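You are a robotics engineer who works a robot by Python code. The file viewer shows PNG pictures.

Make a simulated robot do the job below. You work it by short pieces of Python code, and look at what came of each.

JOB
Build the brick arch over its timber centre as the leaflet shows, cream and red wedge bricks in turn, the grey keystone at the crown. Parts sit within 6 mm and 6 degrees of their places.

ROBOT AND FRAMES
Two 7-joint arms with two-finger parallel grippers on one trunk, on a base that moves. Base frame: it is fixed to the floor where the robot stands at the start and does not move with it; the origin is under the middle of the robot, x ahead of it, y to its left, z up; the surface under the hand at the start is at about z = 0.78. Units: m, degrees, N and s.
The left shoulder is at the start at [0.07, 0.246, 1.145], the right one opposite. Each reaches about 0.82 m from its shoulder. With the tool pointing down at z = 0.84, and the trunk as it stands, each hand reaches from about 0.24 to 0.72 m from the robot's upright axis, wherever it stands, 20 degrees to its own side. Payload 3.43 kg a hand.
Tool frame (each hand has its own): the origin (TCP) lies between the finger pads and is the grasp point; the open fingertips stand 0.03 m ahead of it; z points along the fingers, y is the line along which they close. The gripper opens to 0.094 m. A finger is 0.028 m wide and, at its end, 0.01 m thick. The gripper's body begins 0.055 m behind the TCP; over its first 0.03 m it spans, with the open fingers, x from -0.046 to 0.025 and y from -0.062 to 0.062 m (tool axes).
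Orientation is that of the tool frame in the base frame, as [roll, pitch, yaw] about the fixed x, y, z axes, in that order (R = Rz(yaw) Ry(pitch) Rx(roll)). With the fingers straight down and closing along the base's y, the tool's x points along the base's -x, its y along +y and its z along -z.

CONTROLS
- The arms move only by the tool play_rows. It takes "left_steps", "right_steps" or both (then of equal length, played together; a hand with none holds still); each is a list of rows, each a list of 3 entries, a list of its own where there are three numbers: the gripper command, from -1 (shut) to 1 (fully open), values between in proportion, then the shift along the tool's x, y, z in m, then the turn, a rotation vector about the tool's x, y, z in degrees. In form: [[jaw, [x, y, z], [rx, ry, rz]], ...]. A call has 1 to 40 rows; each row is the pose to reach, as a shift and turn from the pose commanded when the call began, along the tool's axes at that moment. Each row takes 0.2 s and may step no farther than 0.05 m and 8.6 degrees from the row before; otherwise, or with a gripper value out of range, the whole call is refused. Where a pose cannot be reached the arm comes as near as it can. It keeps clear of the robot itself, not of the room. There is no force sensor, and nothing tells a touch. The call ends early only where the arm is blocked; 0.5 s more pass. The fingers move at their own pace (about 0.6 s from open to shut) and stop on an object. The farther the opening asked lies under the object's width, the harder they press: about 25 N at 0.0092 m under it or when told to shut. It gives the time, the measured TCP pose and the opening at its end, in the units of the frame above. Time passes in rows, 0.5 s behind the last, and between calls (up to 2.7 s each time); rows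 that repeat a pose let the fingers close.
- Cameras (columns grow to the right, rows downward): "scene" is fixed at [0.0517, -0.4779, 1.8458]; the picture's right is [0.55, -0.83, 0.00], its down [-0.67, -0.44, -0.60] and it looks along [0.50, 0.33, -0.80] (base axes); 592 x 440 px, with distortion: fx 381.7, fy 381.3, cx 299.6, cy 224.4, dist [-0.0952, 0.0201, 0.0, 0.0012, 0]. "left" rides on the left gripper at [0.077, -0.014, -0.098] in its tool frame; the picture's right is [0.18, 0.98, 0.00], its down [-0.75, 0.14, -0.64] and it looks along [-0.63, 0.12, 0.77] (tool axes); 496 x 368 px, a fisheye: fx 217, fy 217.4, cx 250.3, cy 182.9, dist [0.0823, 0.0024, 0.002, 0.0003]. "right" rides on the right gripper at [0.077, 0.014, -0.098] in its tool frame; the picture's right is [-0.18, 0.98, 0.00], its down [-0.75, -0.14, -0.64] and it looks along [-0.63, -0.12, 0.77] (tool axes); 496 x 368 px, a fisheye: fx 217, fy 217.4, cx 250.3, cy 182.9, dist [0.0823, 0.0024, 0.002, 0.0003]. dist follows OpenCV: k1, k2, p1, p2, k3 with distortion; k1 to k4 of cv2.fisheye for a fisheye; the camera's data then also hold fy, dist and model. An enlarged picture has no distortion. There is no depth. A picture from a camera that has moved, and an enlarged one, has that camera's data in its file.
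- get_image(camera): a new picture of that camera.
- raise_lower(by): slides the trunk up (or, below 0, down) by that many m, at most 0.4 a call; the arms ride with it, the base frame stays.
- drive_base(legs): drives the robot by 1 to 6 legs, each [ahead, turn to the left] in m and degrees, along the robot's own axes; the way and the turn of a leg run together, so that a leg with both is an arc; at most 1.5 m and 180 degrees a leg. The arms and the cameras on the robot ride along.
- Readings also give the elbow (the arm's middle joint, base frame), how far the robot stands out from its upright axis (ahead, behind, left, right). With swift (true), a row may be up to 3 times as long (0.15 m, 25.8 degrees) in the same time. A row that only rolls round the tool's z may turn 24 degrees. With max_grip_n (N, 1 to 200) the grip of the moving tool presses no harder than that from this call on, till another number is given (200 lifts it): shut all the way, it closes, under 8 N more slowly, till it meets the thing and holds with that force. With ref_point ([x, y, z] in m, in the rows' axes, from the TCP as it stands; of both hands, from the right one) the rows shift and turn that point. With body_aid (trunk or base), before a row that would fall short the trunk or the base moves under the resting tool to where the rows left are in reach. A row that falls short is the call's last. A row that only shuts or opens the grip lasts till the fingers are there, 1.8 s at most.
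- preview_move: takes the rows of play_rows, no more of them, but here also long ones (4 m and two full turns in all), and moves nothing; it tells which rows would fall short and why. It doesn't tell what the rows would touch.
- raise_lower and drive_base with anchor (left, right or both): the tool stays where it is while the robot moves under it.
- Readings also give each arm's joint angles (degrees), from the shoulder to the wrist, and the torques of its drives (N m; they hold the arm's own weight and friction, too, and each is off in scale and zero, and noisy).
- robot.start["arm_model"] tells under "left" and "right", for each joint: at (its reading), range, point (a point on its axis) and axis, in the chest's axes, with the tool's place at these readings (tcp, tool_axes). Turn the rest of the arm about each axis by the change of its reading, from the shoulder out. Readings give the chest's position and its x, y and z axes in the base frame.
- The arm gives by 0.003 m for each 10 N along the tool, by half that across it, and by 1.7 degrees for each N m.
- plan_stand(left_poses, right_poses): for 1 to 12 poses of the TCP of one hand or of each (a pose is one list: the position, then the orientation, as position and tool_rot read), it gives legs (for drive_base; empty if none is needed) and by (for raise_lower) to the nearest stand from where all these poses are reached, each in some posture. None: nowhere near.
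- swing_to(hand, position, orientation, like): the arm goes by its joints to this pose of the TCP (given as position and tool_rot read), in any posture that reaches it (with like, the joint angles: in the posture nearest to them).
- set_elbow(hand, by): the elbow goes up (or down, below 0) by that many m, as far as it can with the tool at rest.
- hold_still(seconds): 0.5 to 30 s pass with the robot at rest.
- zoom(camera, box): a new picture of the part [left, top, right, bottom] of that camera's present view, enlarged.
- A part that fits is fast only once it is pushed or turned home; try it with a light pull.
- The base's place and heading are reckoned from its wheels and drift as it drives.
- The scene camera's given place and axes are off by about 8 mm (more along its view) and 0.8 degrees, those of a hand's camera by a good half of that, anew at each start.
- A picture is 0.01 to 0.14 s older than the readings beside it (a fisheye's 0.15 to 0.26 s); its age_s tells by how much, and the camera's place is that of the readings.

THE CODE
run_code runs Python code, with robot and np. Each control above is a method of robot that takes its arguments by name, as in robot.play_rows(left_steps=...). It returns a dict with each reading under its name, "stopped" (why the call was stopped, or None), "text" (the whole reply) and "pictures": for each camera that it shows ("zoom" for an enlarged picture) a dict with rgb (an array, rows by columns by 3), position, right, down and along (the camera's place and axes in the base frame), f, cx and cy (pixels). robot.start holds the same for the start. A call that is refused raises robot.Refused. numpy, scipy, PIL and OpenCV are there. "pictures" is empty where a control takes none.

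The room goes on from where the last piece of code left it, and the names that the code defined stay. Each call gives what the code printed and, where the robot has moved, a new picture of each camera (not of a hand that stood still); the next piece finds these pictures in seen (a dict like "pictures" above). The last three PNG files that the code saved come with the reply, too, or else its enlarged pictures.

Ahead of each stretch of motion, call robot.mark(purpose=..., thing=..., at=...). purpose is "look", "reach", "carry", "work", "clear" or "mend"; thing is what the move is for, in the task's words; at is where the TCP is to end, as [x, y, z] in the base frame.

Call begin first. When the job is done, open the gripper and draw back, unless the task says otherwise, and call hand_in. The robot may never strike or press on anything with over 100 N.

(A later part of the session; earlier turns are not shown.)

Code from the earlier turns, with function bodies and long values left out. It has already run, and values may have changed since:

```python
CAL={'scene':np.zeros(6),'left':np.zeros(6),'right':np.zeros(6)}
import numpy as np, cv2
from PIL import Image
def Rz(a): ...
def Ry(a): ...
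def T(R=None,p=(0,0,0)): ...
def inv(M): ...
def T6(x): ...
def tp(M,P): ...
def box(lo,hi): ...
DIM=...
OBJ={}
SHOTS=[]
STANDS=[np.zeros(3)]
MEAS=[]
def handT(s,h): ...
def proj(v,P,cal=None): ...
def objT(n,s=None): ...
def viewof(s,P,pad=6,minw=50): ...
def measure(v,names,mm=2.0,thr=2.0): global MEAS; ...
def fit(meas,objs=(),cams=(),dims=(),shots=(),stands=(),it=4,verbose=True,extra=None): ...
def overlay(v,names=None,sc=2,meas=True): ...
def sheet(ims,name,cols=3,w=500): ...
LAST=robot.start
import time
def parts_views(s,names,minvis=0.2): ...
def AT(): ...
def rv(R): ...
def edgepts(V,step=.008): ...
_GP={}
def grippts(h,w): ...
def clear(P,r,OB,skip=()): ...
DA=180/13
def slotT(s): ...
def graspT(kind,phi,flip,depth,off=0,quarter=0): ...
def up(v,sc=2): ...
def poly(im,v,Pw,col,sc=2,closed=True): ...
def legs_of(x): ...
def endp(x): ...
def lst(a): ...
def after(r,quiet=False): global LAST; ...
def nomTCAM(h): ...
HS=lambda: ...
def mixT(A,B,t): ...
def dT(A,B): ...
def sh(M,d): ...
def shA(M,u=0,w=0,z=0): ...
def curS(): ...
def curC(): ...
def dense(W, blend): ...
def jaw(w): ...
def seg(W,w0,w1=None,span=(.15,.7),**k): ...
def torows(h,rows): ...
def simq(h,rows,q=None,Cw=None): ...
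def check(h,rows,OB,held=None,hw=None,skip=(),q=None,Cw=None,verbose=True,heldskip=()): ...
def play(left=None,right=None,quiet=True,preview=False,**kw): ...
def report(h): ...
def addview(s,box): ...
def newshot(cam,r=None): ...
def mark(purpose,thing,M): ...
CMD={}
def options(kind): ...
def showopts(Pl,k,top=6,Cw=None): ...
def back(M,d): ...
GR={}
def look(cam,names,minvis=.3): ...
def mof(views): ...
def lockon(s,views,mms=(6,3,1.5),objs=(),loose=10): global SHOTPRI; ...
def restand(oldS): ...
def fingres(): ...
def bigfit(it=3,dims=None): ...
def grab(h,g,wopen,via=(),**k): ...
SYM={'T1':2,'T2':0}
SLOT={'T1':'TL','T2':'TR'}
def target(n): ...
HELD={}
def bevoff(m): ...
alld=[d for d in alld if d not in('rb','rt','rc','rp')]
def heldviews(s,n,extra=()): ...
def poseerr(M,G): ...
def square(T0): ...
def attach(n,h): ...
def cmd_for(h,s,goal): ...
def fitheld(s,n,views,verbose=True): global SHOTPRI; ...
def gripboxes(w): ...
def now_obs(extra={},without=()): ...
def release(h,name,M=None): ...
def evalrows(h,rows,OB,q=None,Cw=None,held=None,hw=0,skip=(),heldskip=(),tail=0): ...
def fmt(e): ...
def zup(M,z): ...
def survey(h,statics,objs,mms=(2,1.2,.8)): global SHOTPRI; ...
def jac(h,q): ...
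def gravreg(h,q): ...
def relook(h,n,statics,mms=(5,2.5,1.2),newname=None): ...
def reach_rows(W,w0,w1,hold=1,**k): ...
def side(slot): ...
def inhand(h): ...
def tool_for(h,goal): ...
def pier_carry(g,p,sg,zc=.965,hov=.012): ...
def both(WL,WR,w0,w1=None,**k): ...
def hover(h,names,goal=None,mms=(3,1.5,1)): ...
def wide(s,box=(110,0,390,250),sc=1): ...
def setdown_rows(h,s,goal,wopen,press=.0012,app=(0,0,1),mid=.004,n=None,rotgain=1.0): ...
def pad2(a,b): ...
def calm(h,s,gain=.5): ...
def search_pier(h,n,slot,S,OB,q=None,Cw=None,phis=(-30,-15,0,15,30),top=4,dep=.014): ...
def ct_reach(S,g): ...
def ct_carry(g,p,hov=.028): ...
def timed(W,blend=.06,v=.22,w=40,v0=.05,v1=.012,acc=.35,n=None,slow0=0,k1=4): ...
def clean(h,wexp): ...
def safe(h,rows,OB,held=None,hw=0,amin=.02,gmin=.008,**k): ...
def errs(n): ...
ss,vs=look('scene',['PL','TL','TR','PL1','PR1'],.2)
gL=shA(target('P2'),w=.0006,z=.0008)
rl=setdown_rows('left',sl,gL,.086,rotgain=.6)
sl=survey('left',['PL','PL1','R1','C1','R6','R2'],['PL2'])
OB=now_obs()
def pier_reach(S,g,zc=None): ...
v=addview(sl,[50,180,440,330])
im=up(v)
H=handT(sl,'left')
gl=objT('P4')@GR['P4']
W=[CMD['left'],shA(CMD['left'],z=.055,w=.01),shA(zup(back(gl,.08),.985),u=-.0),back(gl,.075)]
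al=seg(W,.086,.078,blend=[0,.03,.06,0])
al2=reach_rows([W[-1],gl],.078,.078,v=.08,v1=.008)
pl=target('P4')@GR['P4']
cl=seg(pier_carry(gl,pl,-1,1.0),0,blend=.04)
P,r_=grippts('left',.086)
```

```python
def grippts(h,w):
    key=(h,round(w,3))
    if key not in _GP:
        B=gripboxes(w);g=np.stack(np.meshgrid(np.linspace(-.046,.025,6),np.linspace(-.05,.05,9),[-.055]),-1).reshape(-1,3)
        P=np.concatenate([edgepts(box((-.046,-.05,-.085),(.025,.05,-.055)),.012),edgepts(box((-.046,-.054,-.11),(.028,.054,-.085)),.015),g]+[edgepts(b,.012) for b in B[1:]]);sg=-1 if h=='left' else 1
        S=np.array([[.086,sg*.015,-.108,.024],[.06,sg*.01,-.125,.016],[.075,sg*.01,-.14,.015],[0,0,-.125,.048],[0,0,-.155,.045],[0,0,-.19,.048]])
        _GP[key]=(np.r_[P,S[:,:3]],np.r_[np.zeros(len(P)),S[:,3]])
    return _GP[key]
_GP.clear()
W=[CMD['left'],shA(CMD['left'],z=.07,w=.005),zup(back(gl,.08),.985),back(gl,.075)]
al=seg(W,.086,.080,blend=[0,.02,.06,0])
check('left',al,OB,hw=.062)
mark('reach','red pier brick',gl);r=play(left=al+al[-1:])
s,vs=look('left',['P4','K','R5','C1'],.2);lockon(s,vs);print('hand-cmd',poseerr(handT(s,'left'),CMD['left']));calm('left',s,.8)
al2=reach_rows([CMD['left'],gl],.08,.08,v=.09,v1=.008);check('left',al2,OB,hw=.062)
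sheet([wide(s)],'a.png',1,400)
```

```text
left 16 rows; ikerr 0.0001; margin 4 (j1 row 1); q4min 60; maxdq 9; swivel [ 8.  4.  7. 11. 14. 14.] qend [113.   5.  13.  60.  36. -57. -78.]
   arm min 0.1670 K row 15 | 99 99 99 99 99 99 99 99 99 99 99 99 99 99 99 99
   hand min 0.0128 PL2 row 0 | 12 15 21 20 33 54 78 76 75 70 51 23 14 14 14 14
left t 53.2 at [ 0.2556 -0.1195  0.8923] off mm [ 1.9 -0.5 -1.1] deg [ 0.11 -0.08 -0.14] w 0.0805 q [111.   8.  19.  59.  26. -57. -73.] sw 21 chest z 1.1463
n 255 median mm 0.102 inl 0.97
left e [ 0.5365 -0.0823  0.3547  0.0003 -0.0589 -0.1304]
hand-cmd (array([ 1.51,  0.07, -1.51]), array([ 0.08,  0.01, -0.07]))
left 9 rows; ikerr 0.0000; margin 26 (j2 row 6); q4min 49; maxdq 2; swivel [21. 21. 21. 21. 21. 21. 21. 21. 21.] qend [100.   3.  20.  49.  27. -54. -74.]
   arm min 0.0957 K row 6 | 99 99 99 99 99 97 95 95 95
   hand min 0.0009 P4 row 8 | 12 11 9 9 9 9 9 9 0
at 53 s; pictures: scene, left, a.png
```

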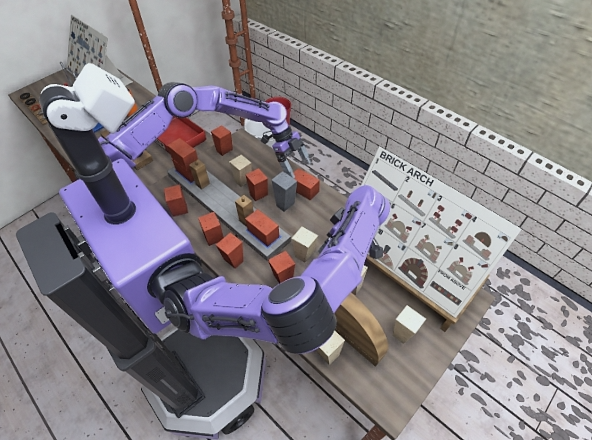

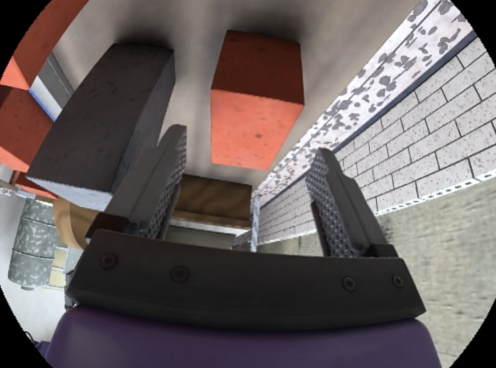

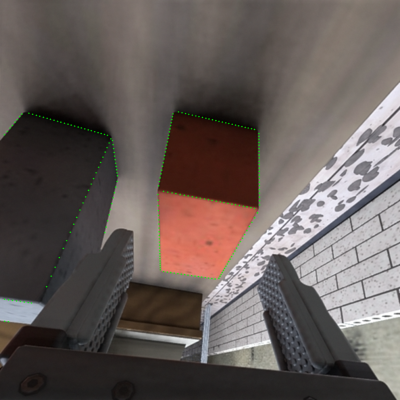

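```python
mark('reach','red pier brick',gl);r=play(left=al2)
if clean('left',.0603):
    attach('P4','left');OB=now_obs();pl=tool_for('left',target('P4'))
    cl=seg([CMD['left'],zup(CMD['left'],1.0),shA(zup(pl,1.0),w=-.02),shA(pl,z=.012,w=-.001)],0,blend=.04)
    if safe('left',cl,OB,hw=.06):
        check('left',cl,OB,held=('pier',inhand('left')),hw=.06)
        mark('carry','red pier brick',pl);r=play(left=cl+cl[-1:])
        sl=hover('left',['PL','PR1','TR','K','R3','R4','C2','R2'],target('P4'))
        sheet([wide(sl)],'a.png',1,500)
```

```text
left t 55.9 at [ 0.2569 -0.1546  0.8297] off mm [-0.1  1.7  1.2] deg [ 0.11 -0.08 -0.24] w 0.0603 q [100.   3.  21.  49.  26. -54. -73.] sw 22 chest z 1.1463
n15 err0.000 mg19 dq13 tr229 q4 51 arm 0.109 K hand 0.019 K q [143, 7, 29, 121, 22, -18, -79]
left 15 rows; ikerr 0.0001; margin 19 (j1 row 10); q4min 51; maxdq 13; swivel [22. 20. 20. 18. 22.] qend [143.   7.  29. 121.  22. -18. -79.]
   arm min 0.1086 K row 0 | 99 99 99 99 99 99 99 99 99 99 99 99 99 99 99
   hand min 0.0190 K row 0 | 18 20 26 35 55 59 59 59 60 77 83 54 40 33 29
   held min 0.0115 PR1 row 14 | 14 41 42 41 44 41 41 41 44 46 41 22 18 14 11
left t 59.4 at [-0.0006 -0.2105  0.9341] off mm [-0.6 -0.3 -1.4] deg [ 0.04 -0.09  0.19] w 0.0603 q [143.   7.  29. 122.  24. -18. -80.] sw 22 chest z 1.1461
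n 364 median mm 0.138 inl 0.93
left e [ 0.027   0.291  -0.6662 -0.0133 -0.1099  0.0432]
n 576 median mm 0.103 inl 0.95
P4h q [-0.82 -0.19  1.53  0.07  0.23  0.3 ] sd [0.12 0.15 0.08 0.15 0.08 0.15] hand-cmd (array([-0.81, -0.  , -0.63]), array([ 0.06, -0.15,  0.11]))
  err (array([-0.49, -1.77, 12.89]), array([-0.17, -0.08,  0.42]))
at 59 s; pictures: scene, left, a.png
```

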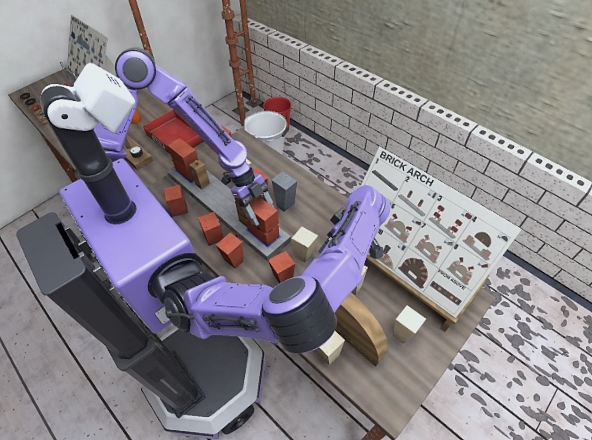

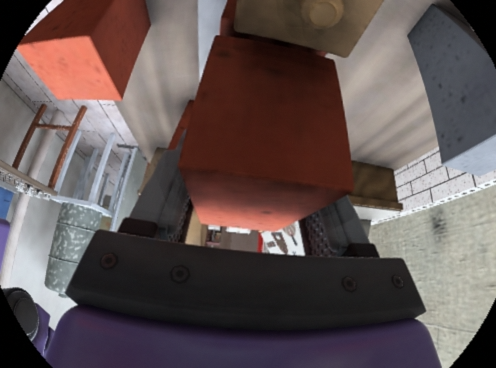

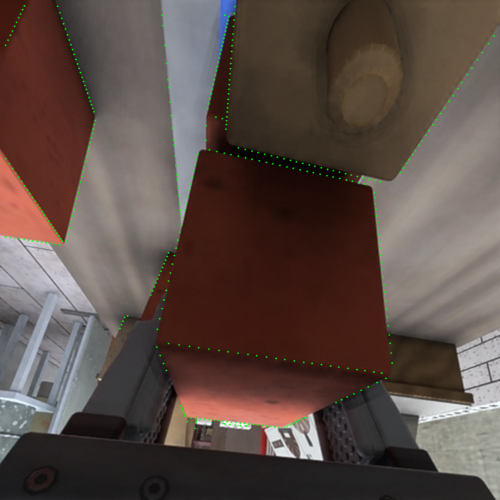

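```python
gL=shA(target('P4'),w=-.0006,z=.0008)
rl=setdown_rows('left',sl,gL,.086,rotgain=.6);mark('carry','red pier brick',rl[-1][0]);r=play(left=rl)
release('left','PR2',gL);sl=survey('left',['PL','PR1','TR','K','R3','R4','C2','R2'],['PR2']);calm('left',sl)
OB=now_obs()
def wgrasp(ph,f,dep=.028,kind='wedge'): return graspT(kind,ph,f,dep,.010*np.sin(np.radians(ph)))
for ph in(-30,-20,-10,0,10,20,30):
    for f in(0,1):
        G=wgrasp(ph,f);g=objT('C2')@G;P,r_=grippts('left',.082);c=clear(tp(g,P),r_,OB);M=inv(AT())@g
        if c[0]<.002: print(ph,f,'hit',c);continue
        e=evalrows('left',seg([CMD['left'],back(CMD['left'],.075),zup(back(g,.08),1.0),g],.082,blend=.04),OB)
        print(ph,f,M[:3,0].round(2),M[:3,2].round(2),'%.3f %s'%c,fmt(e))
sheet([wide(sl)],'a.png',1,400)
```

```text
left t 60.7 at [-0.0011 -0.2085  0.9226] off mm [-1.6  0.6  0.4] deg [-0.17 -0.22 -0.01] w 0.0864 q [141.   7.  29. 121.  22. -16. -81.] sw 23 chest z 1.1462
n 374 median mm 0.170 inl 0.82
left e [ 0.2184  0.0692 -0.1128  0.0324  0.0403  0.0415]
n 545 median mm 0.092 inl 0.88
PR2 err (array([ 0.69, -0.36,  1.08]), array([-0.21, -0.15, -0.03])) sd [0.19 0.22 0.12 0.19 0.11 0.22]
-30 0 [ 0.13 -0.86 -0.5 ] [-0.07  0.49 -0.87] 0.009 C3 n29 err0.067 mg4 dq31 tr695 q4 37 arm 9.000 None hand 9.000 None q [69, -19, 97, 42, -66, -141, -134]
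-30 1 [-0.13  0.86  0.5 ] [-0.07  0.49 -0.87] 0.010 leaflet n16 err0.076 mg4 dq29 tr602 q4 42 arm 9.000 None hand 9.000 None q [77, -19, 85, 42, -57, -130, 40]
-20 0 [ 0.14 -0.93 -0.34] [-0.05  0.34 -0.94] 0.011 C2 n29 err0.054 mg4 dq30 tr630 q4 42 arm 9.000 None hand 9.000 None q [69, -19, 101, 44, -72, -133, -141]
-20 1 [-0.14  0.93  0.34] [-0.05  0.34 -0.94] 0.011 C2 n14 err0.051 mg4 dq33 tr574 q4 45 arm 9.000 None hand 9.000 None q [81, -19, 77, 45, -53, -118, 33]
-10 0 [ 0.15 -0.97 -0.17] [-0.03  0.17 -0.98] 0.011 C2 n29 err0.000 mg4 dq10 tr479 q4 52 arm 0.095 PR2 hand 0.011 PR2 q [90, -19, 67, 52, -46, -98, -157]
-10 1 [-0.15  0.97  0.17] [-0.03  0.17 -0.98] 0.011 C2 n13 err0.000 mg4 dq26 tr532 q4 52 arm 0.095 PR2 hand 0.011 PR2 q [90, -19, 67, 52, -46, -98, 23]
0 0 [ 0.15 -0.99 -0.  ] [-0.  0. -1.] 0.011 C2 n29 err0.000 mg4 dq6 tr409 q4 65 arm 0.095 PR2 hand 0.011 PR2 q [104, -17, 52, 65, -37, -70, -168]
0 1 hit (np.float64(-0.0016345967756768581), 'PR2')
10 0 [ 0.15 -0.97  0.17] [ 0.03 -0.17 -0.98] 0.011 C2 n29 err0.000 mg4 dq10 tr384 q4 76 arm 0.082 PR2 hand 0.008 PR2 q [104, -9, 55, 76, -48, -57, -168]
10 1 hit (np.float64(-0.020981107876001888), 'PR2')
20 0 [ 0.14 -0.93  0.34] [ 0.05 -0.34 -0.94] 0.010 PR2 n29 err0.000 mg4 dq10 tr373 q4 84 arm 0.072 PR2 hand 0.005 PR2 q [103, -2, 56, 84, -59, -45, -168]
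20 1 hit (np.float64(-0.03603711354115734), 'PR2')
30 0 hit (np.float64(-0.012878435048877583), 'PR2')
30 1 hit (np.float64(-0.037941148156855106), 'PR2')
at 61 s; pictures: scene, left, a.png
```

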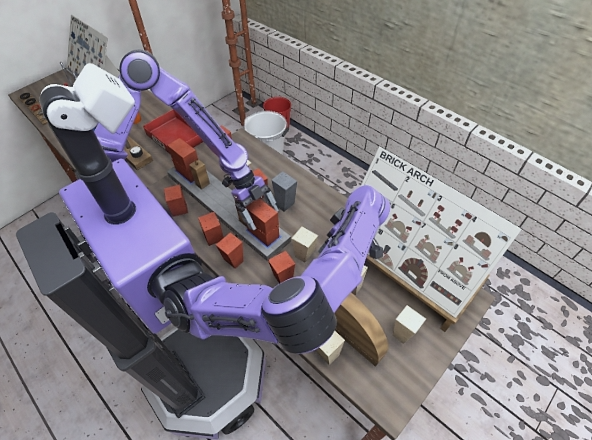

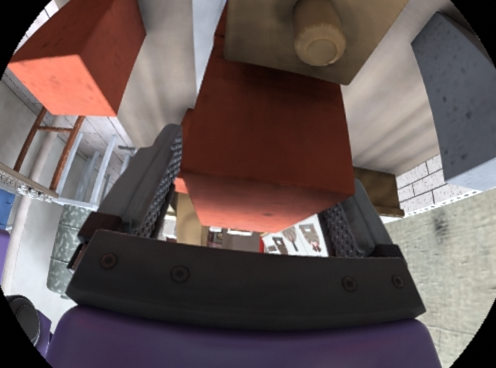

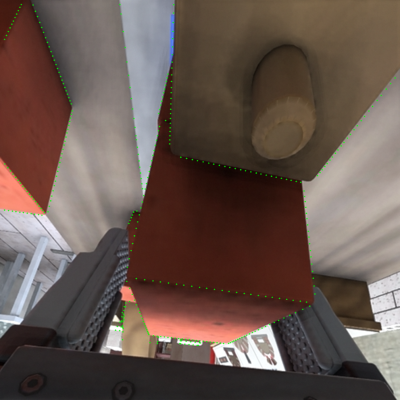

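```python
def viarot(A,B,long=False,t=.5):
    r=rv(A[:3,:3].T@B[:3,:3]);a=np.linalg.norm(r)
    if long: r=r/a*(a-2*np.pi)
    return T(A[:3,:3]@cv2.Rodrigues(r*t)[0],A[:3,3]*(1-t)+B[:3,3]*t)
Chi=sh(curC(),[0,0,.085])
OBc=now_obs({'CT':('centre',slotT('CT'))},without=['C2'])
for ph,f in((-10,1),(-10,0),(-5,0),(0,0),(5,0),(10,0)):
    G=wgrasp(ph,f);g=objT('C2')@G
    for lg in((0,1) if f==0 else (0,)):
        a=back(CMD['left'],.075);b=zup(back(g,.08),1.0)
        e=evalrows('left',seg([CMD['left'],a,viarot(a,b,lg),b,g],.082,blend=.04),OB);print(ph,f,lg,fmt(e))
        if e['err']>.001 or e['Q'][-1][6]<-2.8: continue
        for sy in(0,2):
            p=slotT('WL1')@T(Rz(90*sy))@G;a=zup(g,1.06);b=shA(p,z=.08,w=.04)
            for l2 in((0,1) if sy==2 else (0,)):
                e2=evalrows('left',seg([g,a,viarot(a,b,l2),b],0,blend=.06),now_obs(without=['C2']),e['Q'][-1],hw=.06)
                e3=evalrows('left',seg([sh(b,[0,0,.085]),p],0,blend=.06),OBc,e2['Q'][-1],Chi,hw=.06);M=inv(AT())@p
                print('      sym',sy,l2,M[:3,0].round(2),M[:3,2].round(2),fmt(e2));print('            ',fmt(e3))
```

```text
-10 1 0 n13 err0.000 mg4 dq26 tr532 q4 52 arm 0.095 PR2 hand 0.011 PR2 q [90, -19, 67, 52, -46, -98, 23]
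      sym 0 0 [ 0.    0.29 -0.96] [-0.   -0.96 -0.29] n22 err0.000 mg5 dq16 tr618 q4 53 arm 0.109 PR2 hand 0.029 leaflet q [89, 103, 83, 84, 25, -124, -57]
             n8 err0.000 mg42 dq8 tr99 q4 81 arm 0.084 rods hand 0.007 PL2 q [81, 92, 63, 81, 22, -104, -94]
      sym 2 0 [-0.    0.05  1.  ] [-0.   -1.    0.05] n30 err0.000 mg5 dq9 tr478 q4 53 arm 0.054 rods hand 0.028 leaflet q [116, 102, 51, 79, 46, -133, 125]
             n8 err0.000 mg32 dq11 tr150 q4 68 arm 0.048 rods hand 0.008 PL2 q [93, 75, 26, 68, 69, -131, 84]
      sym 2 1 [-0.    0.05  1.  ] [-0.   -1.    0.05] n31 err0.117 mg4 dq55 tr1371 q4 53 arm 9.000 None hand 9.000 None q [-10, 131, 131, 103, -160, 107, -168]
             n8 err0.122 mg4 dq7 tr64 q4 99 arm 9.000 None hand 9.000 None q [-29, 117, 143, 100, -160, 87, -168]
-10 0 0 n29 err0.000 mg4 dq10 tr479 q4 52 arm 0.095 PR2 hand 0.011 PR2 q [90, -19, 67, 52, -46, -98, -157]
      sym 0 0 [-0.   -0.29  0.96] [-0.   -0.96 -0.29] n22 err0.133 mg4 dq40 tr660 q4 53 arm 9.000 None hand 9.000 None q [48, 83, 143, 68, 43, -160, -168]
             n8 err0.190 mg4 dq4 tr43 q4 62 arm 9.000 None hand 9.000 None q [35, 67, 143, 62, 30, -160, -168]
      sym 2 0 [ 0.   -0.05 -1.  ] [-0.   -1.    0.05] n30 err0.000 mg5 dq9 tr478 q4 53 arm 0.054 rods hand 0.015 PL2 q [116, 102, 51, 79, 46, -133, -55]
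             n8 err0.000 mg32 dq11 tr150 q4 68 arm 0.048 rods hand 0.008 PL2 q [93, 75, 26, 68, 69, -131, -96]
      sym 2 1 [ 0.   -0.05 -1.  ] [-0.   -1.    0.05] n31 err0.402 mg4 dq123 tr1042 q4 53 arm 9.000 None hand 9.000 None q [166, 24, -16, 140, -160, -83, -168]
             n8 err0.435 mg4 dq9 tr48 q4 140 arm 9.000 None hand 9.000 None q [166, 40, -14, 140, -160, -66, -168]
-10 0 1 n31 err0.058 mg4 dq24 tr694 q4 67 arm 9.000 None hand 9.000 None q [111, -19, 39, 67, -14, -63, 168]
-5 0 0 n29 err0.000 mg4 dq6 tr425 q4 59 arm 0.099 PR2 hand 0.011 PR2 q [100, -19, 55, 59, -37, -81, -164]
-5 0 1 n31 err0.045 mg4 dq23 tr657 q4 69 arm 9.000 None hand 9.000 None q [113, -19, 39, 69, -14, -59, 168]
0 0 0 n29 err0.000 mg4 dq6 tr409 q4 65 arm 0.095 PR2 hand 0.011 PR2 q [104, -17, 52, 65, -37, -70, -168]
0 0 1 n31 err0.033 mg4 dq21 tr628 q4 71 arm 9.000 None hand 9.000 None q [114, -19, 39, 71, -14, -54, 168]
5 0 0 n29 err0.000 mg4 dq7 tr394 q4 71 arm 0.088 PR2 hand 0.009 PR2 q [104, -13, 53, 71, -43, -64, -168]
5 0 1 n31 err0.021 mg4 dq18 tr600 q4 74 arm 9.000 None hand 9.000 None q [115, -19, 38, 74, -15, -49, 168]
10 0 0 n29 err0.000 mg4 dq10 tr384 q4 76 arm 0.082 PR2 hand 0.008 PR2 q [104, -9, 55, 76, -48, -57, -168]
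10 0 1 n31 err0.010 mg4 dq16 tr576 q4 77 arm 9.000 None hand 9.000 None q [117, -19, 38, 77, -16, -43, 168]
at 61 s; pictures: none, as the robot has not moved
```

```python
SLOT['C2']='WL1';SYM['C2']=0;GR['C2']=wgrasp(-8,1,.024);gl=objT('C2')@GR['C2']
a=sh(back(CMD['left'],.05),[0,0,.03]);b=back(gl,.095)
al=seg([CMD['left'],a,shA(zup(mixT(a,b,.75),1.01),w=-.01),b],.086,.084,blend=[0,.03,.05,0],v=.10,w=22)
al2=reach_rows([b,gl],.084,.084,v=.09,v1=.008)
park2=shA(CMD['right'],u=-.02,w=-.11,z=.0)
ar=seg([CMD['right'],park2],.086,v=.1)
Q=check('left',al+al2,OB,hw=.062);QR=check('right',ar,OB);print(np.degrees(Q).round()[::2])
play(left=al+al2,right=ar,preview=True)
g2=sh(gl,[0,0,.085]);p=slotT('WL1')@GR['C2'];wait=shA(p,z=.07,w=.06)
cl=seg([g2,zup(g2,1.07),zup(shA(mixT(g2,wait,.7),u=.02),1.09),wait],0,blend=[0,.04,.15,0])
Q2=check('left',cl,now_obs(without=['C2']),held=('wedge',inv(GR['C2'])),hw=.06,q=Q[-1],Cw=Chi)
e=evalrows('left',seg([wait,shA(p,z=.02,w=.01),p],0,blend=.02),OBc,Q2[-1],Chi,hw=.06);print(fmt(e))
```

```text
left 26 rows; ikerr 0.0001; margin 4 (j2 row 8); q4min 54; maxdq 13; swivel [22.  6. 14. 60. 61. 61.] qend [ 95. -19.  61.  55. -42. -91.  20.]
   arm min 0.1027 PR2 row 23 | 99 99 99 99 99 99 99 99 99 99 99 99 99 99 99 99 99 99 99 99 99 99 99 99 99 99
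   hand min 0.0009 C2 row 25 | 12 12 15 25 28 30 32 34 43 54 65 74 63 50 43 40 28 16 14 11 11 11 11 11 11 0
right 8 rows; ikerr 0.0000; margin 4 (j1 row 7); q4min 102; maxdq 7; swivel [54. 56. 57. 58. 66. 69. 71. 72.] qend [166.  69.  13. 102. -21. -97. -53.]
   arm min 0.2241 CT row 4 | 99 99 99 99 99 99 99 99
   hand min 0.0404 CT row 4 | 54 48 44 41 40 40 41 41
[[ 144.    8.   28.  122.   23.  -19.  -80.]
 [ 151.   10.   27.  124.   25.  -25.  -76.]
 [ 156.   -0.   28.  118.   28.  -34.  -65.]
 [ 157.  -12.   30.  108.   31.  -43.  -52.]
 [ 153.  -19.   33.   95.   24.  -54.  -34.]
 [ 140.  -19.   41.   80.    4.  -67.   -9.]
 [ 121.  -19.   52.   65.  -15.  -85.   11.]
 [ 107.  -19.   64.   56.  -29.  -99.   22.]
 [ 103.  -19.   67.   55.  -34. -100.   23.]
 [ 100.  -19.   64.   56.  -37.  -96.   22.]
 [  96.  -19.   62.   56.  -40.  -93.   21.]
 [  95.  -19.   62.   55.  -42.  -91.   20.]
 [  95.  -19.   61.   55.  -42.  -91.   20.]]
every row is in reach
left 22 rows; ikerr 0.0001; margin 5 (j2 row 0); q4min 57; maxdq 15; swivel [61. 62. 77. 89. 85. 71.] qend [  96.   95.   59.   72.   30. -126.  -74.]
   arm min 0.1053 rods row 21 | 99 99 99 99 99 99 99 99 99 99 99 99 99 99 99 99 99 99 99 99 99 99
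   hand min 0.0474 rods row 21 | 60 80 96 99 99 99 99 99 99 99 99 99 99 99 99 98 96 89 75 58 51 47
   held min 0.0471 R4 row 0 | 47 55 77 82 66 58 60 63 66 80 96 99 99 99 99 98 84 75 72 70 69 69
n6 err0.000 mg42 dq6 tr57 q4 73 arm 0.076 rods hand 0.007 PL2 q [91, 91, 51, 79, 25, -107, -94]
at 61 s; pictures: scene
```

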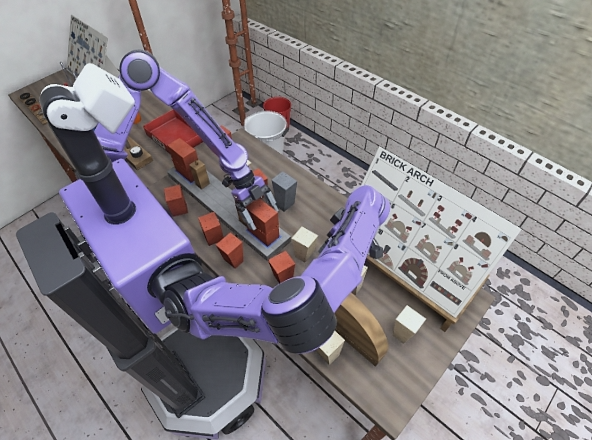

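```python
mark('reach','cream wedge brick',gl);r=play(left=al+al[-1:],right=ar)
s,vs=look('left',['C2','PL','PR1','PR2','K','R4'],.2);lockon(s,vs);print('hand-cmd',poseerr(handT(s,'left'),CMD['left']));calm('left',s,.8)
al2=reach_rows([CMD['left'],gl],.084,.084,v=.09,v1=.008);check('left',al2,OB,hw=.062);play(left=al2,preview=True)
sheet([wide(s)],'a.png',1,400)
```

```text
left t 67.2 at [ 0.0506 -0.3673  0.9491] off mm [-0.9  1.1  1.4] deg [ 0.11 -0.08  0.23] w 0.0837 q [  97.  -17.   78.   54.  -41. -110.   30.] sw 74 chest z 1.1458
right t 67.2 at [-0.0002 -0.6087  1.0414] off mm [-0.2  1.3  1.4] deg [-0.2  -0.09 -0.02] w 0.0864 q [169.  59.   3. 102. -15. -89. -63.] sw 60 chest z 1.1458
n 512 median mm 0.110 inl 0.95
left e [-0.7043  1.1697  1.2068  0.0908  0.0319 -0.0116]
hand-cmd (array([-0.04,  0.34,  0.02]), array([0.17, 0.15, 0.2 ]))
left 10 rows; ikerr 0.0001; margin 7 (j2 row 0); q4min 55; maxdq 2; swivel [75. 75. 76. 76. 76.] qend [  88.  -16.   72.   55.  -52. -100.   25.]
   arm min 0.0926 PR2 row 7 | 99 99 99 99 99 98 94 92 92 92
   hand min 0.0009 C2 row 9 | 28 16 14 11 11 11 11 11 11 0
every row is in reach
at 67 s; pictures: scene, right, left, a.png
```

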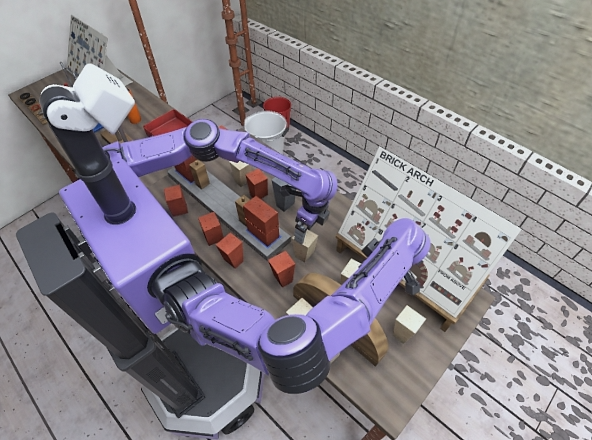

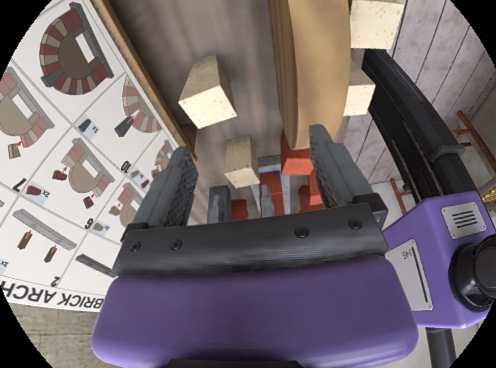

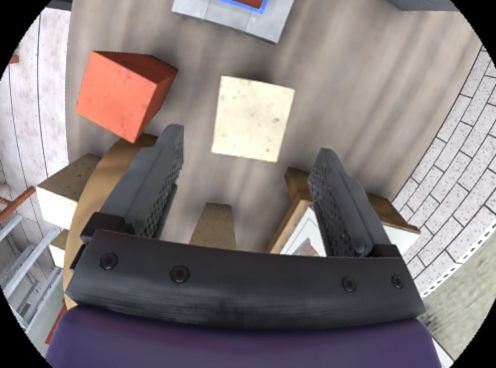

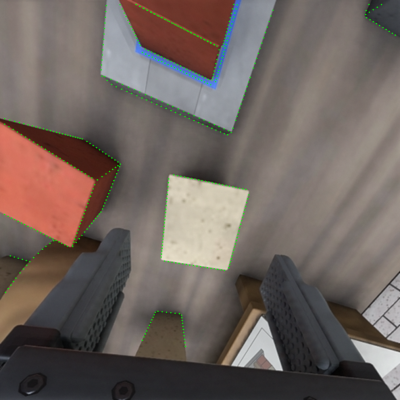

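```python
P,r_=grippts('left',.084);print(clear(tp(gl,P),r_,OB,['C2']))
mark('reach','cream wedge brick',gl);r=play(left=al2)
def trunk(by):
    z0=LAST['chest position'][2];r=after(robot.raise_lower(by=by),True)
    for h in CMD: CMD[h]=sh(CMD[h],[0,0,by]);report(h)
    print(r['stopped'],z0,'->',r['chest position'][2])
if clean('left',.0603):
    attach('C2','left');mark('carry','cream wedge brick',wait);trunk(.085)
Image.fromarray(np.zeros((8,8,3),np.uint8)).save('z.png')
```

```text
(np.float64(0.019810780846007146), 'R4')
left t 70.0 at [ 0.0498 -0.3554  0.8536] off mm [ 0.3 -0.1  0. ] deg [ 0.13 -0.18  0.22] w 0.0603 q [ 88. -16.  72.  55. -51. -99.  25.] sw 75 chest z 1.144
left t 71.7 at [ 0.0493 -0.3553  0.9374] off mm [-0.2  0.1 -1.2] deg [ 0.21 -0.07  0.23] w 0.0603 q [  87.  -16.   73.   56.  -53. -100.   26.] sw 77 chest z 1.2306
right t 71.7 at [ 0.0008 -0.6094  1.1251] off mm [0.8 0.6 0.1] deg [-0.2   0.   -0.08] w 0.0864 q [169.  60.   4. 102. -15. -89. -62.] sw 61 chest z 1.2306
None 1.144 -> 1.2306
at 72 s; pictures: scene, right, left, z.png
```

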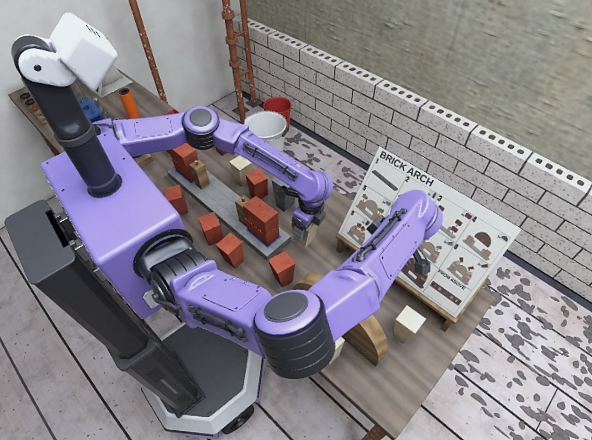

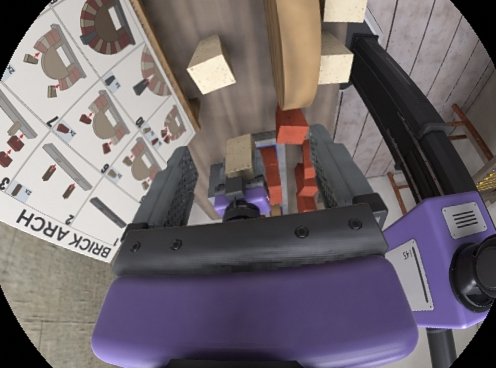

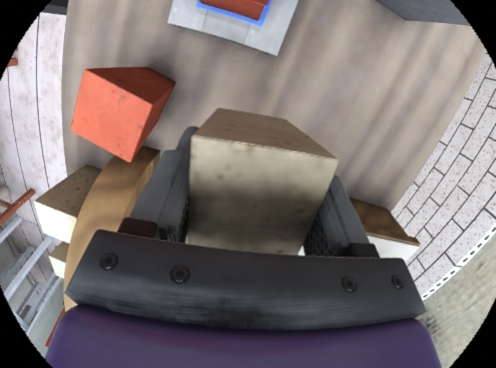

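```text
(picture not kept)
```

```python
OB=now_obs()
p=tool_for('left',target('C2'));wait=shA(p,z=.055,w=.06);g2=CMD['left']
cl=seg([g2,zup(g2,1.07),zup(shA(mixT(g2,wait,.7),u=.02),1.08),wait],0,blend=[0,.04,.15,0])
Q2=check('left',cl,OB,held=('wedge',inhand('left')),hw=.06)
def ct_carry(g,p,hov=.036): return [g,sh(g,[0,0,.19]),shA(p,z=.062,w=-.25),sh(p,[0,0,.062]),sh(p,[0,0,hov])]
for ph in(-30,-20,-10,0):
    G=graspT('centre',ph,0,.033);g=objT('CT')@G;e1=evalrows('right',seg([CMD['right'],back(g,.11),g],.08,blend=.03),OB)
    e2=evalrows('right',seg(ct_carry(g,slotT('CT')@G)+[slotT('CT')@G],0,blend=.06,v=.15),OB,e1['Q'][-1],hw=.05,skip=['CT']);print(ph);print('    ',fmt(e1));print('    ',fmt(e2))
print(slotT('CT')[2,3],objT('TL')[2,3]+DIM['h'],objT('PL2')[2,3]+DIM['Hp'],objT('PR2')[2,3]+DIM['Hp'])
```

```text
left 22 rows; ikerr 0.0001; margin 8 (j2 row 0); q4min 57; maxdq 15; swivel [77. 77. 90. 89. 77. 65.] qend [  70.   93.   79.   70.   33. -125.  -79.]
   arm min 0.0938 rods row 21 | 99 99 99 99 99 99 99 99 99 99 99 99 99 99 99 99 99 99 99 99 96 93
   hand min 0.0391 rods row 21 | 60 80 96 99 99 99 99 99 99 99 99 99 99 99 99 87 85 76 67 50 42 39
   held min 0.0471 R4 row 0 | 47 55 77 82 65 56 57 59 61 76 90 99 99 99 99 87 72 62 57 55 54 54
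-30
     n9 err0.000 mg4 dq15 tr157 q4 103 arm 0.102 CT hand 0.010 CT q [164, 124, 15, 109, -53, -117, -45]
     n30 err0.000 mg4 dq11 tr491 q4 87 arm 0.117 CT hand 0.045 C6 q [126, -13, 58, 87, -18, -37, -23]
-20
     n9 err0.000 mg4 dq15 tr173 q4 104 arm 0.107 CT hand 0.015 CT q [164, 123, 13, 115, -61, -117, -40]
     n30 err0.000 mg4 dq11 tr483 q4 80 arm 0.123 CT hand 0.044 C6 q [126, -17, 60, 80, -21, -52, -12]
-10
     n9 err0.000 mg4 dq14 tr186 q4 105 arm 0.112 CT hand 0.016 CT q [164, 118, 10, 119, -69, -115, -35]
     n30 err0.000 mg4 dq10 tr499 q4 72 arm 0.128 CT hand 0.044 C6 q [117, -19, 68, 72, -32, -73, 4]
0
     n9 err0.001 mg4 dq10 tr204 q4 106 arm 0.121 CT hand 0.016 CT q [166, 102, 0, 123, -76, -102, -32]
     n30 err0.035 mg4 dq31 tr636 q4 63 arm 9.000 None hand 9.000 None q [86, -19, 99, 64, -60, -117, 31]
0.9062721178985537 0.9079596099026563 0.9376824905190206 0.9377876767489965
at 72 s; pictures: none, as the robot has not moved
```

```python
def slotT(s):
    P=objT('PL');H=DIM['PH'];zs=H+2*.065;sg=1 if s[1:2]=='L' else -1
    if s[0]=='T': return P@T(p=(sg*DIM['hx'],0,H-.02))
    if s[0]=='P': return P@T(p=(sg*DIM['bx'],0,H+(int(s[2])-1)*.065+.0003))
    if s=='CT': return P@T(p=(0,0,H+.1))
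    th=0 if s=='K' else sg*(90-(int(s[2])-.5)*DA)
    return P@T(p=(0,0,zs))@T(Ry(th))@T(p=(0,0,.16*np.cos(np.radians(DA/2))))
SLOT['CT']='CT';SYM['CT']=0;GR['CT']=graspT('centre',-20,0,.033);gc=objT('CT')@GR['CT']
ar=seg([CMD['right'],back(gc,.13),back(gc,.08)],.086,.08,blend=.03,n=len(cl),v=.1)
check('right',ar,OB);play(left=cl,right=ar,preview=True)
mark('carry','cream wedge brick',wait);r=play(left=cl+cl[-1:],right=ar+ar[-1:])
s,vs=look('right',['CT','C3','C5','C6','C4','R4'],.2);lockon(s,vs);print('hand-cmd',poseerr(handT(s,'right'),CMD['right']));calm('right',s,.8)
sl=hover('left',['PL2','PL1','TL','PL','R1','R6','C1'])
sheet([wide(s),wide(sl)],'a.png',2,450)
```

```text
right 22 rows; ikerr 0.0001; margin 4 (j1 row 5); q4min 103; maxdq 4; swivel [ 76.  91. 103. 109. 111. 111.] qend [ 161.  113.   24.  114.  -46. -123.  -36.]
   arm min 0.1831 CT row 21 | 99 99 99 99 99 99 99 99 99 99 99 99 99 99 99 99 99 99 99 99 99 99
   hand min 0.0219 CT row 21 | 99 99 99 99 99 95 90 85 80 74 69 63 56 49 43 35 30 27 24 23 22 21
every row is in reach
left t 77.3 at [0.0006 0.292  1.0207] off mm [ 0.6 -0.4 -0.7] deg [ 0.22 -0.05  0.13] w 0.0603 q [  75.   93.   75.   71.   32. -124.  -79.] sw 65 chest z 1.2303
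right t 77.3 at [-0.0645 -0.6167  1.0087] off mm [ 0.8  2.1 -0.1] deg [-0.2  -0.    0.32] w 0.0801 q [ 151.  106.   30.  114.  -46. -112.  -42.] sw 102 chest z 1.2303
n 676 median mm 0.162 inl 0.93
right e [ 1.2408 -0.7198  0.1247  0.0218  0.1069  0.0358]
hand-cmd (array([ 1.6 ,  0.3 , -0.04]), array([-0.21,  0.08,  0.33]))
n 351 median mm 0.159 inl 0.80
left e [ 3.4507 -0.7203 -2.4941  0.1742 -0.1136  0.0688]
n 544 median mm 0.105 inl 0.88
C2h q [-0.12 -0.18  0.32  0.03 -0.36 -0.13] sd [0.1  0.19 0.22 0.14 0.07 0.16] hand-cmd (array([-0.12,  3.42, -2.7 ]), array([ 0.16, -0.11, -0.02]))
at 77 s; pictures: scene, right, left, a.png
```

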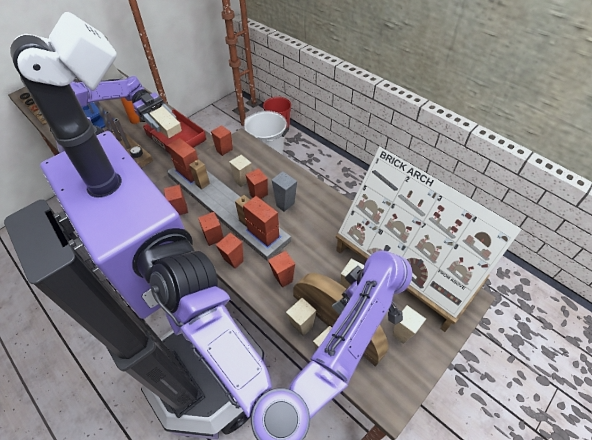

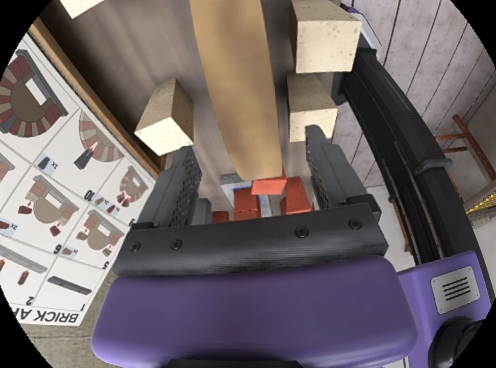

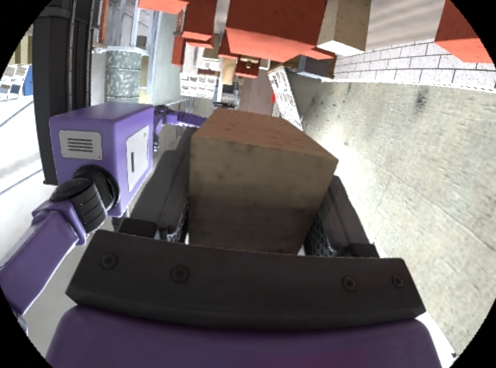

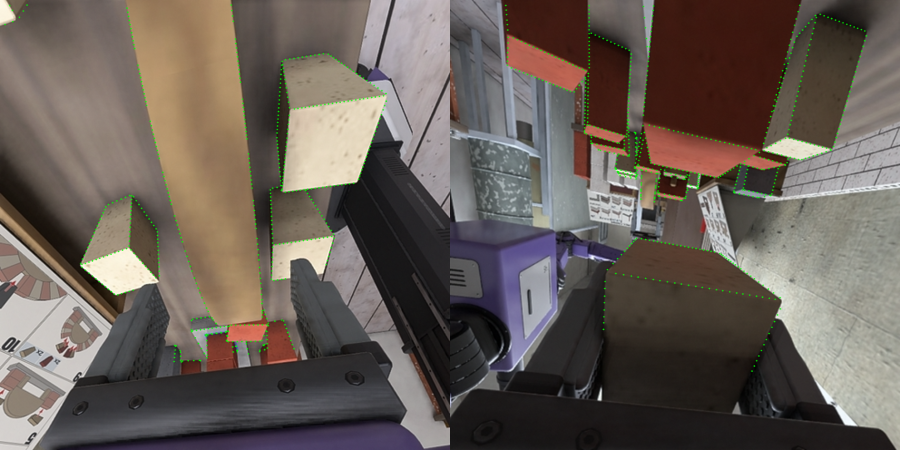

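```python
t0=time.time();print(len(MEAS),sum(len(m['t']) for m in MEAS),len(HS()))
MEAS[:]=[m for m in MEAS if m['o'] not in('T1h','T2h','P3b')]
def bigfit(it=2,dims=None):
    oldS=curS();names=sorted({m['o'] for m in MEAS})
    fit(MEAS,objs=names,cams=list(CAL),dims=((alld+['kD']) if dims is None else dims)+['gx','gy','gz','gy1','gx1'],stands=list(range(1,len(STANDS))),shots=HS(),it=it,extra=fingres)
    for c in CAL: print(c,(CAL[c]*[1000,1000,1000,57.3,57.3,57.3]).round(2),(fit.sd(CAL[c])*[1000,1000,1000,57.3,57.3,57.3]).round(2))
    print('stands',STANDS[1:],'ZT',DIM['ZT'],'PL',OBJ['PL']['q'],DIM['PL']);restand(oldS)
bigfit();print(time.time()-t0)
for s_ in SHOTS:
    if s_['id'] in HS(): print(s_['cam'][0],s_['r']['clock'],(s_['e']*[1000,1000,1000,57.3,57.3,57.3]).round(1).tolist(),end='; ')
print();print({k:round(float(v),4) for k,v in DIM.items()});print(fingres().round(1))
for n in('TL','TR','PL1','PR1','PL2','PR2'): print(n,errs(n))
```

```text
1703 23835 26
n 23192 median mm 0.111 inl 0.96
scene [ 3.09 -6.75  7.22  0.12 -0.07  0.67] [0.86 0.48 0.71 0.01 0.03 0.04]
left [-0.74 -4.04 11.91  0.31 -0.06  0.34] [0.13 0.25 0.28 0.03 0.03 0.03]
right [ 0.53  1.52 -8.53  0.33  0.15 -0.17] [0.15 0.26 0.3  0.03 0.03 0.03]
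stands [array([-0.0071,  0.004 , -0.0113])] ZT 0.7786267860269257 PL [0.6598 0.2473 1.3836] 0.5700241902791746
26.16093611717224
l 0.0 [-0.2, 0.5, -0.3, 0.0, -0.1, 0.0]; r 0.0 [0.2, -0.5, 0.4, 0.0, -0.0, -0.0]; l 6.5 [0.2, 1.7, 0.5, -0.1, 0.1, -0.0]; r 6.5 [0.9, -0.6, 0.3, 0.0, -0.1, 0.0]; l 10.0 [0.4, 0.2, 0.7, -0.0, 0.0, 0.1]; r 10.0 [0.6, 0.2, -0.2, -0.0, -0.0, 0.0]; l 17.6 [-1.7, 0.3, -1.3, -0.1, 0.0, 0.0]; r 17.6 [-0.1, -0.5, -0.9, 0.0, 0.0, 0.0]; l 18.9 [0.9, 0.6, 0.4, -0.1, -0.0, -0.1]; r 18.9 [-0.4, -0.5, -0.2, 0.0, -0.0, -0.0]; l 23.7 [-0.4, -1.0, 0.1, -0.1, 0.0, -0.0]; r 23.7 [0.9, 0.2, 0.1, 0.0, -0.1, -0.1]; r 28.7 [0.8, -0.7, 0.9, -0.1, 0.1, 0.1]; r 29.9 [-0.1, -0.6, 0.9, -0.1, 0.1, -0.1]; l 36.9 [0.1, 1.1, 0.0, 0.2, -0.1, 0.0]; r 36.9 [-0.7, -0.2, 0.3, 0.1, 0.0, -0.0]; l 38.3 [-0.2, -0.8, 0.1, 0.0, 0.0, -0.0]; r 38.3 [0.2, 0.6, -0.0, 0.0, 0.0, 0.0]; l 47.4 [0.2, -0.8, -0.4, -0.0, 0.0, 0.1]; l 48.8 [-1.4, 0.9, -1.9, -0.0, -0.0, -0.0]; l 53.2 [-0.2, -0.5, 0.4, -0.0, -0.0, -0.0]; l 59.4 [-0.5, 0.1, -0.5, -0.0, -0.0, 0.0]; l 60.7 [-0.3, -0.1, -0.1, 0.0, 0.1, 0.0]; l 67.2 [-0.6, 0.7, 1.2, 0.0, -0.0, 0.0]; r 77.3 [0.5, -0.1, 0.1, 0.0, 0.1, 0.0]; l 77.3 [2.0, -0.6, -0.8, 0.1, -0.0, -0.0]; 
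{'wi': 0.0378, 'wo': 0.0627, 'Lw': 0.0995, 'D': 0.0558, 'kwi': 0.0379, 'kwo': 0.07, 'kL': 0.1294, 'kD': 0.0558, 'Lp': 0.0998, 'Hp': 0.0643, 'a': 0.0398, 'h': 0.1197, 'cR': 0.1582, 'cs': 0.0305, 'cH': 0.158, 'ct': 0.0435, 'PL': 0.57, 'PW': 0.1099, 'PH': 0.0299, 'hx': 0.1259, 'ha': 0.0414, 'hb': 0.0415, 'bx': 0.2102, 'ba': 0.1042, 'bb': 0.0604, 'ZT': 0.7786, 'hd': 0.02, 'gx': 0.0137, 'gy': 0.0007, 'gz': 0.03, 'gy1': 0.0041, 'gx1': 0.0139, 'rb': 0.0008, 'rt': 0.001, 'rc': 0.0, 'rp': 0.0}
[ 0.2 -0.3 -0.5 -0.4 -0.6  0.4  0.9  0.4 -0.  -0.2 -0.2 -0.5  0.6 -0.   0.7  0.4 -0.4 -0.4  0.4  0.9 -0.6 -0.1  0.   0.1]
TL (array([0.17, 0.06, 0.15]), array([ 0.46, -0.05,  0.03]))
TR (array([0.6 , 0.47, 0.19]), array([ 0.35, -0.06, -0.33]))
PL1 (array([-0.28,  0.28,  0.18]), array([ 0.19, -0.03,  0.16]))
PR1 (array([-0.55,  0.19,  0.04]), array([ 0.21, -0.16, -0.18]))
PL2 (array([ 0.11, -0.78,  0.38]), array([ 0.12,  0.17, -0.27]))
PR2 (array([ 0.72, -0.4 ,  0.11]), array([-0.19, -0.14,  0.  ]))
at 77 s; pictures: none, as the robot has not moved
```

```python
ss,vs=look('scene',['PL','TL','TR','PL1','PR1','PL2','PR2'],.15)
for mm in(2,1.2):
    for v in vs: measure(v,[v['for']],mm)
    nm=['TL','TR','PL1','PR1','PL2','PR2'];fit([m for m in MEAS if m['o'] in nm],objs=nm)
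for n in nm: print(n,errs(n))
ims=[];t=np.linspace(0,2*np.pi,30)
for n in('TL','TR'):
    v=viewof(ss,tp(slotT(n),box((-.02,-.02,.11),(.02,.02,.135))),pad=2,minw=20);im=up(v,3)
    for z,rad in((0,.005),(.0135,.005)): poly(im,v,tp(slotT(n),np.c_[rad*np.cos(t),rad*np.sin(t),np.full(30,.12+z)]),(0,255,0),3)
    poly(im,v,tp(slotT(n),[[-.02,-.02,.12],[.02,-.02,.12],[.02,.02,.12],[-.02,.02,.12]]),(0,255,0),3)
    uv=(proj(v,tp(slotT(n),[0,0,.125]))[0]*3).astype(int);ims.append(im[uv[1]-190:uv[1]+230,uv[0]-210:uv[0]+210]);print(np.linalg.norm(proj(v,tp(slotT(n),[.001,0,.125]))-proj(v,tp(slotT(n),[0,0,.125])))*3)
sheet(ims,'a.png',2,600)
```

```text
n 2377 median mm 0.094 inl 0.99
n 2396 median mm 0.094 inl 0.99
TL (array([0.23, 0.12, 0.16]), array([ 0.48, -0.1 ,  0.05]))
TR (array([0.63, 0.38, 0.19]), array([ 0.3 , -0.08, -0.27]))
PL1 (array([-0.27,  0.31,  0.16]), array([ 0.23, -0.09,  0.12]))
PR1 (array([-0.47,  0.25, -0.03]), array([ 0.25, -0.24, -0.23]))
PL2 (array([ 0.09, -0.76,  0.26]), array([ 0.18,  0.06, -0.41]))
PR2 (array([ 0.66, -0.13,  0.17]), array([-0.12, -0.09, -0.08]))
9.481687629557866
11.18918962443929
at 77 s; pictures: a.png
```

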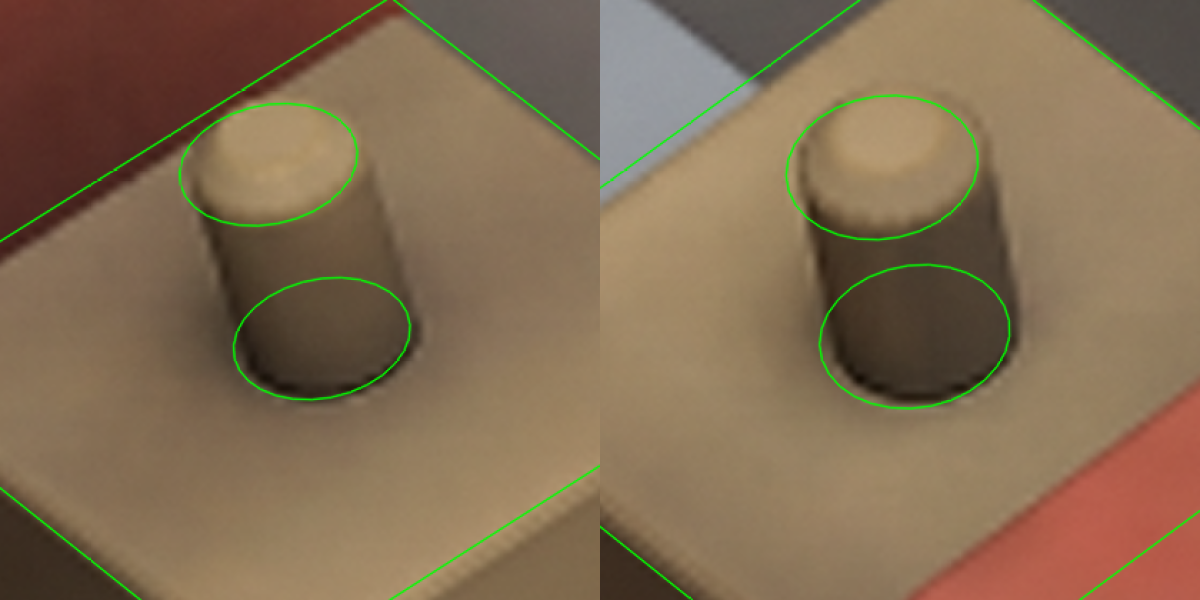

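```python
gc=objT('CT')@GR['CT'];OB=now_obs()
ar=reach_rows([CMD['right'],gc],.08,.08,v=.09,v1=.008);check('right',ar,OB,hw=.05)
mark('reach','timber centre',gc);r=play(right=ar)
if clean('right',.0478):
    attach('CT','right');OB=now_obs();GCT=shA(slotT('CT'),u=.0003,w=-.0005);pr=tool_for('right',GCT);g=CMD['right']
    cr=seg([g,sh(g,[0,0,.20]),shA(pr,z=.07,w=-.22),sh(pr,[0,0,.066]),sh(pr,[0,0,.04])],0,blend=[0,.04,.15,.025,0],v=.16,acc=.2,v0=.03)
    check('right',cr,OB,held=('centre',inhand('right')),hw=.05);play(right=cr,preview=True)
Image.fromarray(np.zeros((8,8,3),np.uint8)).save('z.png')
```

```text
right 9 rows; ikerr 0.0000; margin 15 (j1 row 6); q4min 114; maxdq 3; swivel [102. 101. 101. 100. 100.  99.  99.  99.  99.] qend [155. 108.  14. 115. -60. -98. -49.]
   arm min 0.1173 CT row 6 | 99 99 99 99 99 99 99 99 99
   hand min 0.0010 CT row 8 | 16 14 15 15 15 15 15 15 1
right t 80.0 at [-0.0659 -0.5911  0.9354] off mm [-0.7  0.2  1.3] deg [-0.3  -0.09 -0.07] w 0.0484 q [150. 104.  16. 115. -59. -93. -50.] sw 95 chest z 1.2304
right 29 rows; ikerr 0.0001; margin 11 (j2 row 28); q4min 80; maxdq 8; swivel [ 95. 102.  85.  63.  51.  46.] qend [124. -12.  67.  80. -26. -61.  -4.]
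   arm min 0.2075 C6 row 0 | 99 99 99 99 99 99 99 99 99 99 99 99 99 99 99 99 99 99 99 99 99 99 99 99 99 99 99 99 99
   hand min 0.0372 C6 row 0 | 37 53 77 99 99 99 99 99 99 99 99 99 99 99 99 99 99 99 99 99 99 99 99 99 99 99 99 99 99
   held min 0.0086 table row 0 | 8 26 25 22 25 51 80 98 99 94 68 46 40 40 39 39 39 39 39 39 38 38 37 37 36 34 21 14 10
every row is in reach
at 80 s; pictures: scene, right, z.png
```

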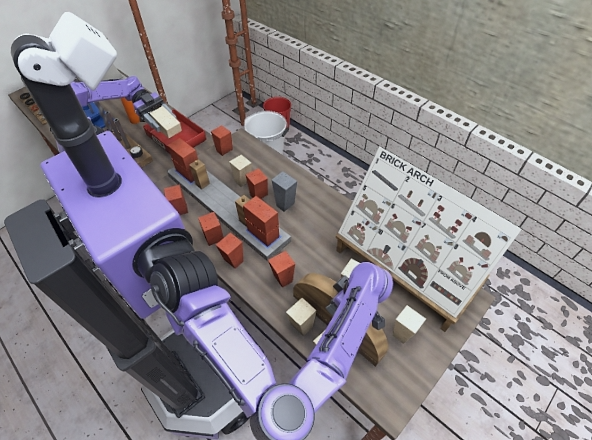

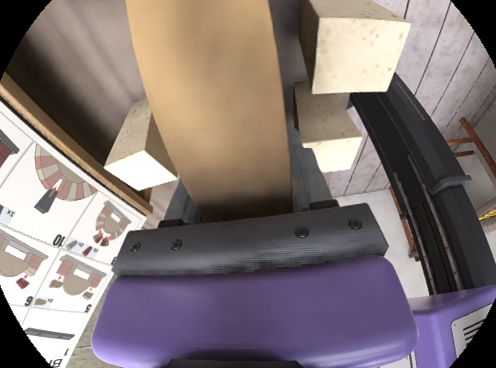

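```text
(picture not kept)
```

```python
mark('carry','timber centre',pr);r=play(right=cr+cr[-1:]*2)
print(LAST['right_joint torques'])
def multi_hover(h,statics,goal,others=('scene',),mms=(5,3,1.5,1),ostat=None):
    n=HELD[h];s,vs=look(h,statics,.2);lockon(s,vs,mms=(4,2,1.5));hv=parts_views(s,[n],.1) if OBJ[n]['kind']=='centre' else heldviews(s,n);ov=[];osv=[];oss=[]
    for c in others:
        so=newshot(c);so['tool'][h]=s['tool'][h]@T6(s['e']);oss.append(so)
        if c!='scene':
            w_=parts_views(so,(ostat or statics),.2);lockon(so,w_,mms=(4,2,1.5));osv+=w_
        ov+=parts_views(so,[n],.1)
    for mm in mms:
        for v in hv+ov: measure(v,[n],mm)
        fit(mof(hv+ov),objs=[n],verbose=mm==mms[-1])
    print(n,'q',(OBJ[n]['q']*[1000,1000,1000,57.3,57.3,57.3]).round(2),'sd',(fit.sd(OBJ[n]['q'])*[1000,1000,1000,57.3,57.3,57.3]).round(2),'hand-cmd',poseerr(handT(s,h),CMD[h]))
    print('  err',poseerr(objT(n,s),goal),[(v['cam'],sum(len(m['t']) for m in mof([v]))) for v in hv+ov]);s['hv']=hv;s['ov']=ov;s['vs']=vs;return s
sr=multi_hover('right',['PL','PR2','PR1','K','R5','C1','R2','R3','R1'],GCT,('scene','left'),ostat=['PL2','PL1','PL','R1','R6','C1','PR2'])
sheet([overlay(v,['CTh']) for v in sr['hv']+sr['ov']],'a.png',3,520)
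```

```text
right t 87.2 at [-0.0002 -0.0013  1.1046] off mm [-0.5 -0.9 -0.1] deg [-0.12  0.19 -0.05] w 0.0484 q [124. -12.  68.  80. -26. -61.  -4.] sw 46 chest z 1.2317
[13.38, 6.05, 12.45, -11.95, 0.53, 0.59, 0.06]
n 199 median mm 0.090 inl 1.00
right e [-0.4049  0.9667  1.1189  0.1686  0.0244  0.039 ]
n 353 median mm 0.170 inl 0.89
left e [ 2.4805  0.4106 -1.8578  0.1209 -0.0903  0.0769]
n 254 median mm 0.081 inl 1.00
CTh q [-1.72 -0.28 -0.7   0.04  0.16 -0.14] sd [0.16 0.19 0.12 0.08 0.06 0.06] hand-cmd (array([-2.03,  0.15, -1.08]), array([-0.1 ,  0.11, -0.12]))
  err (array([-2.04, -1.84, 38.22]), array([-0.26,  0.14, -0.26])) [('right', 81), ('right', 57), ('scene', 20), ('left', 53), ('left', 43)]
at 87 s; pictures: scene, right, a.png
```

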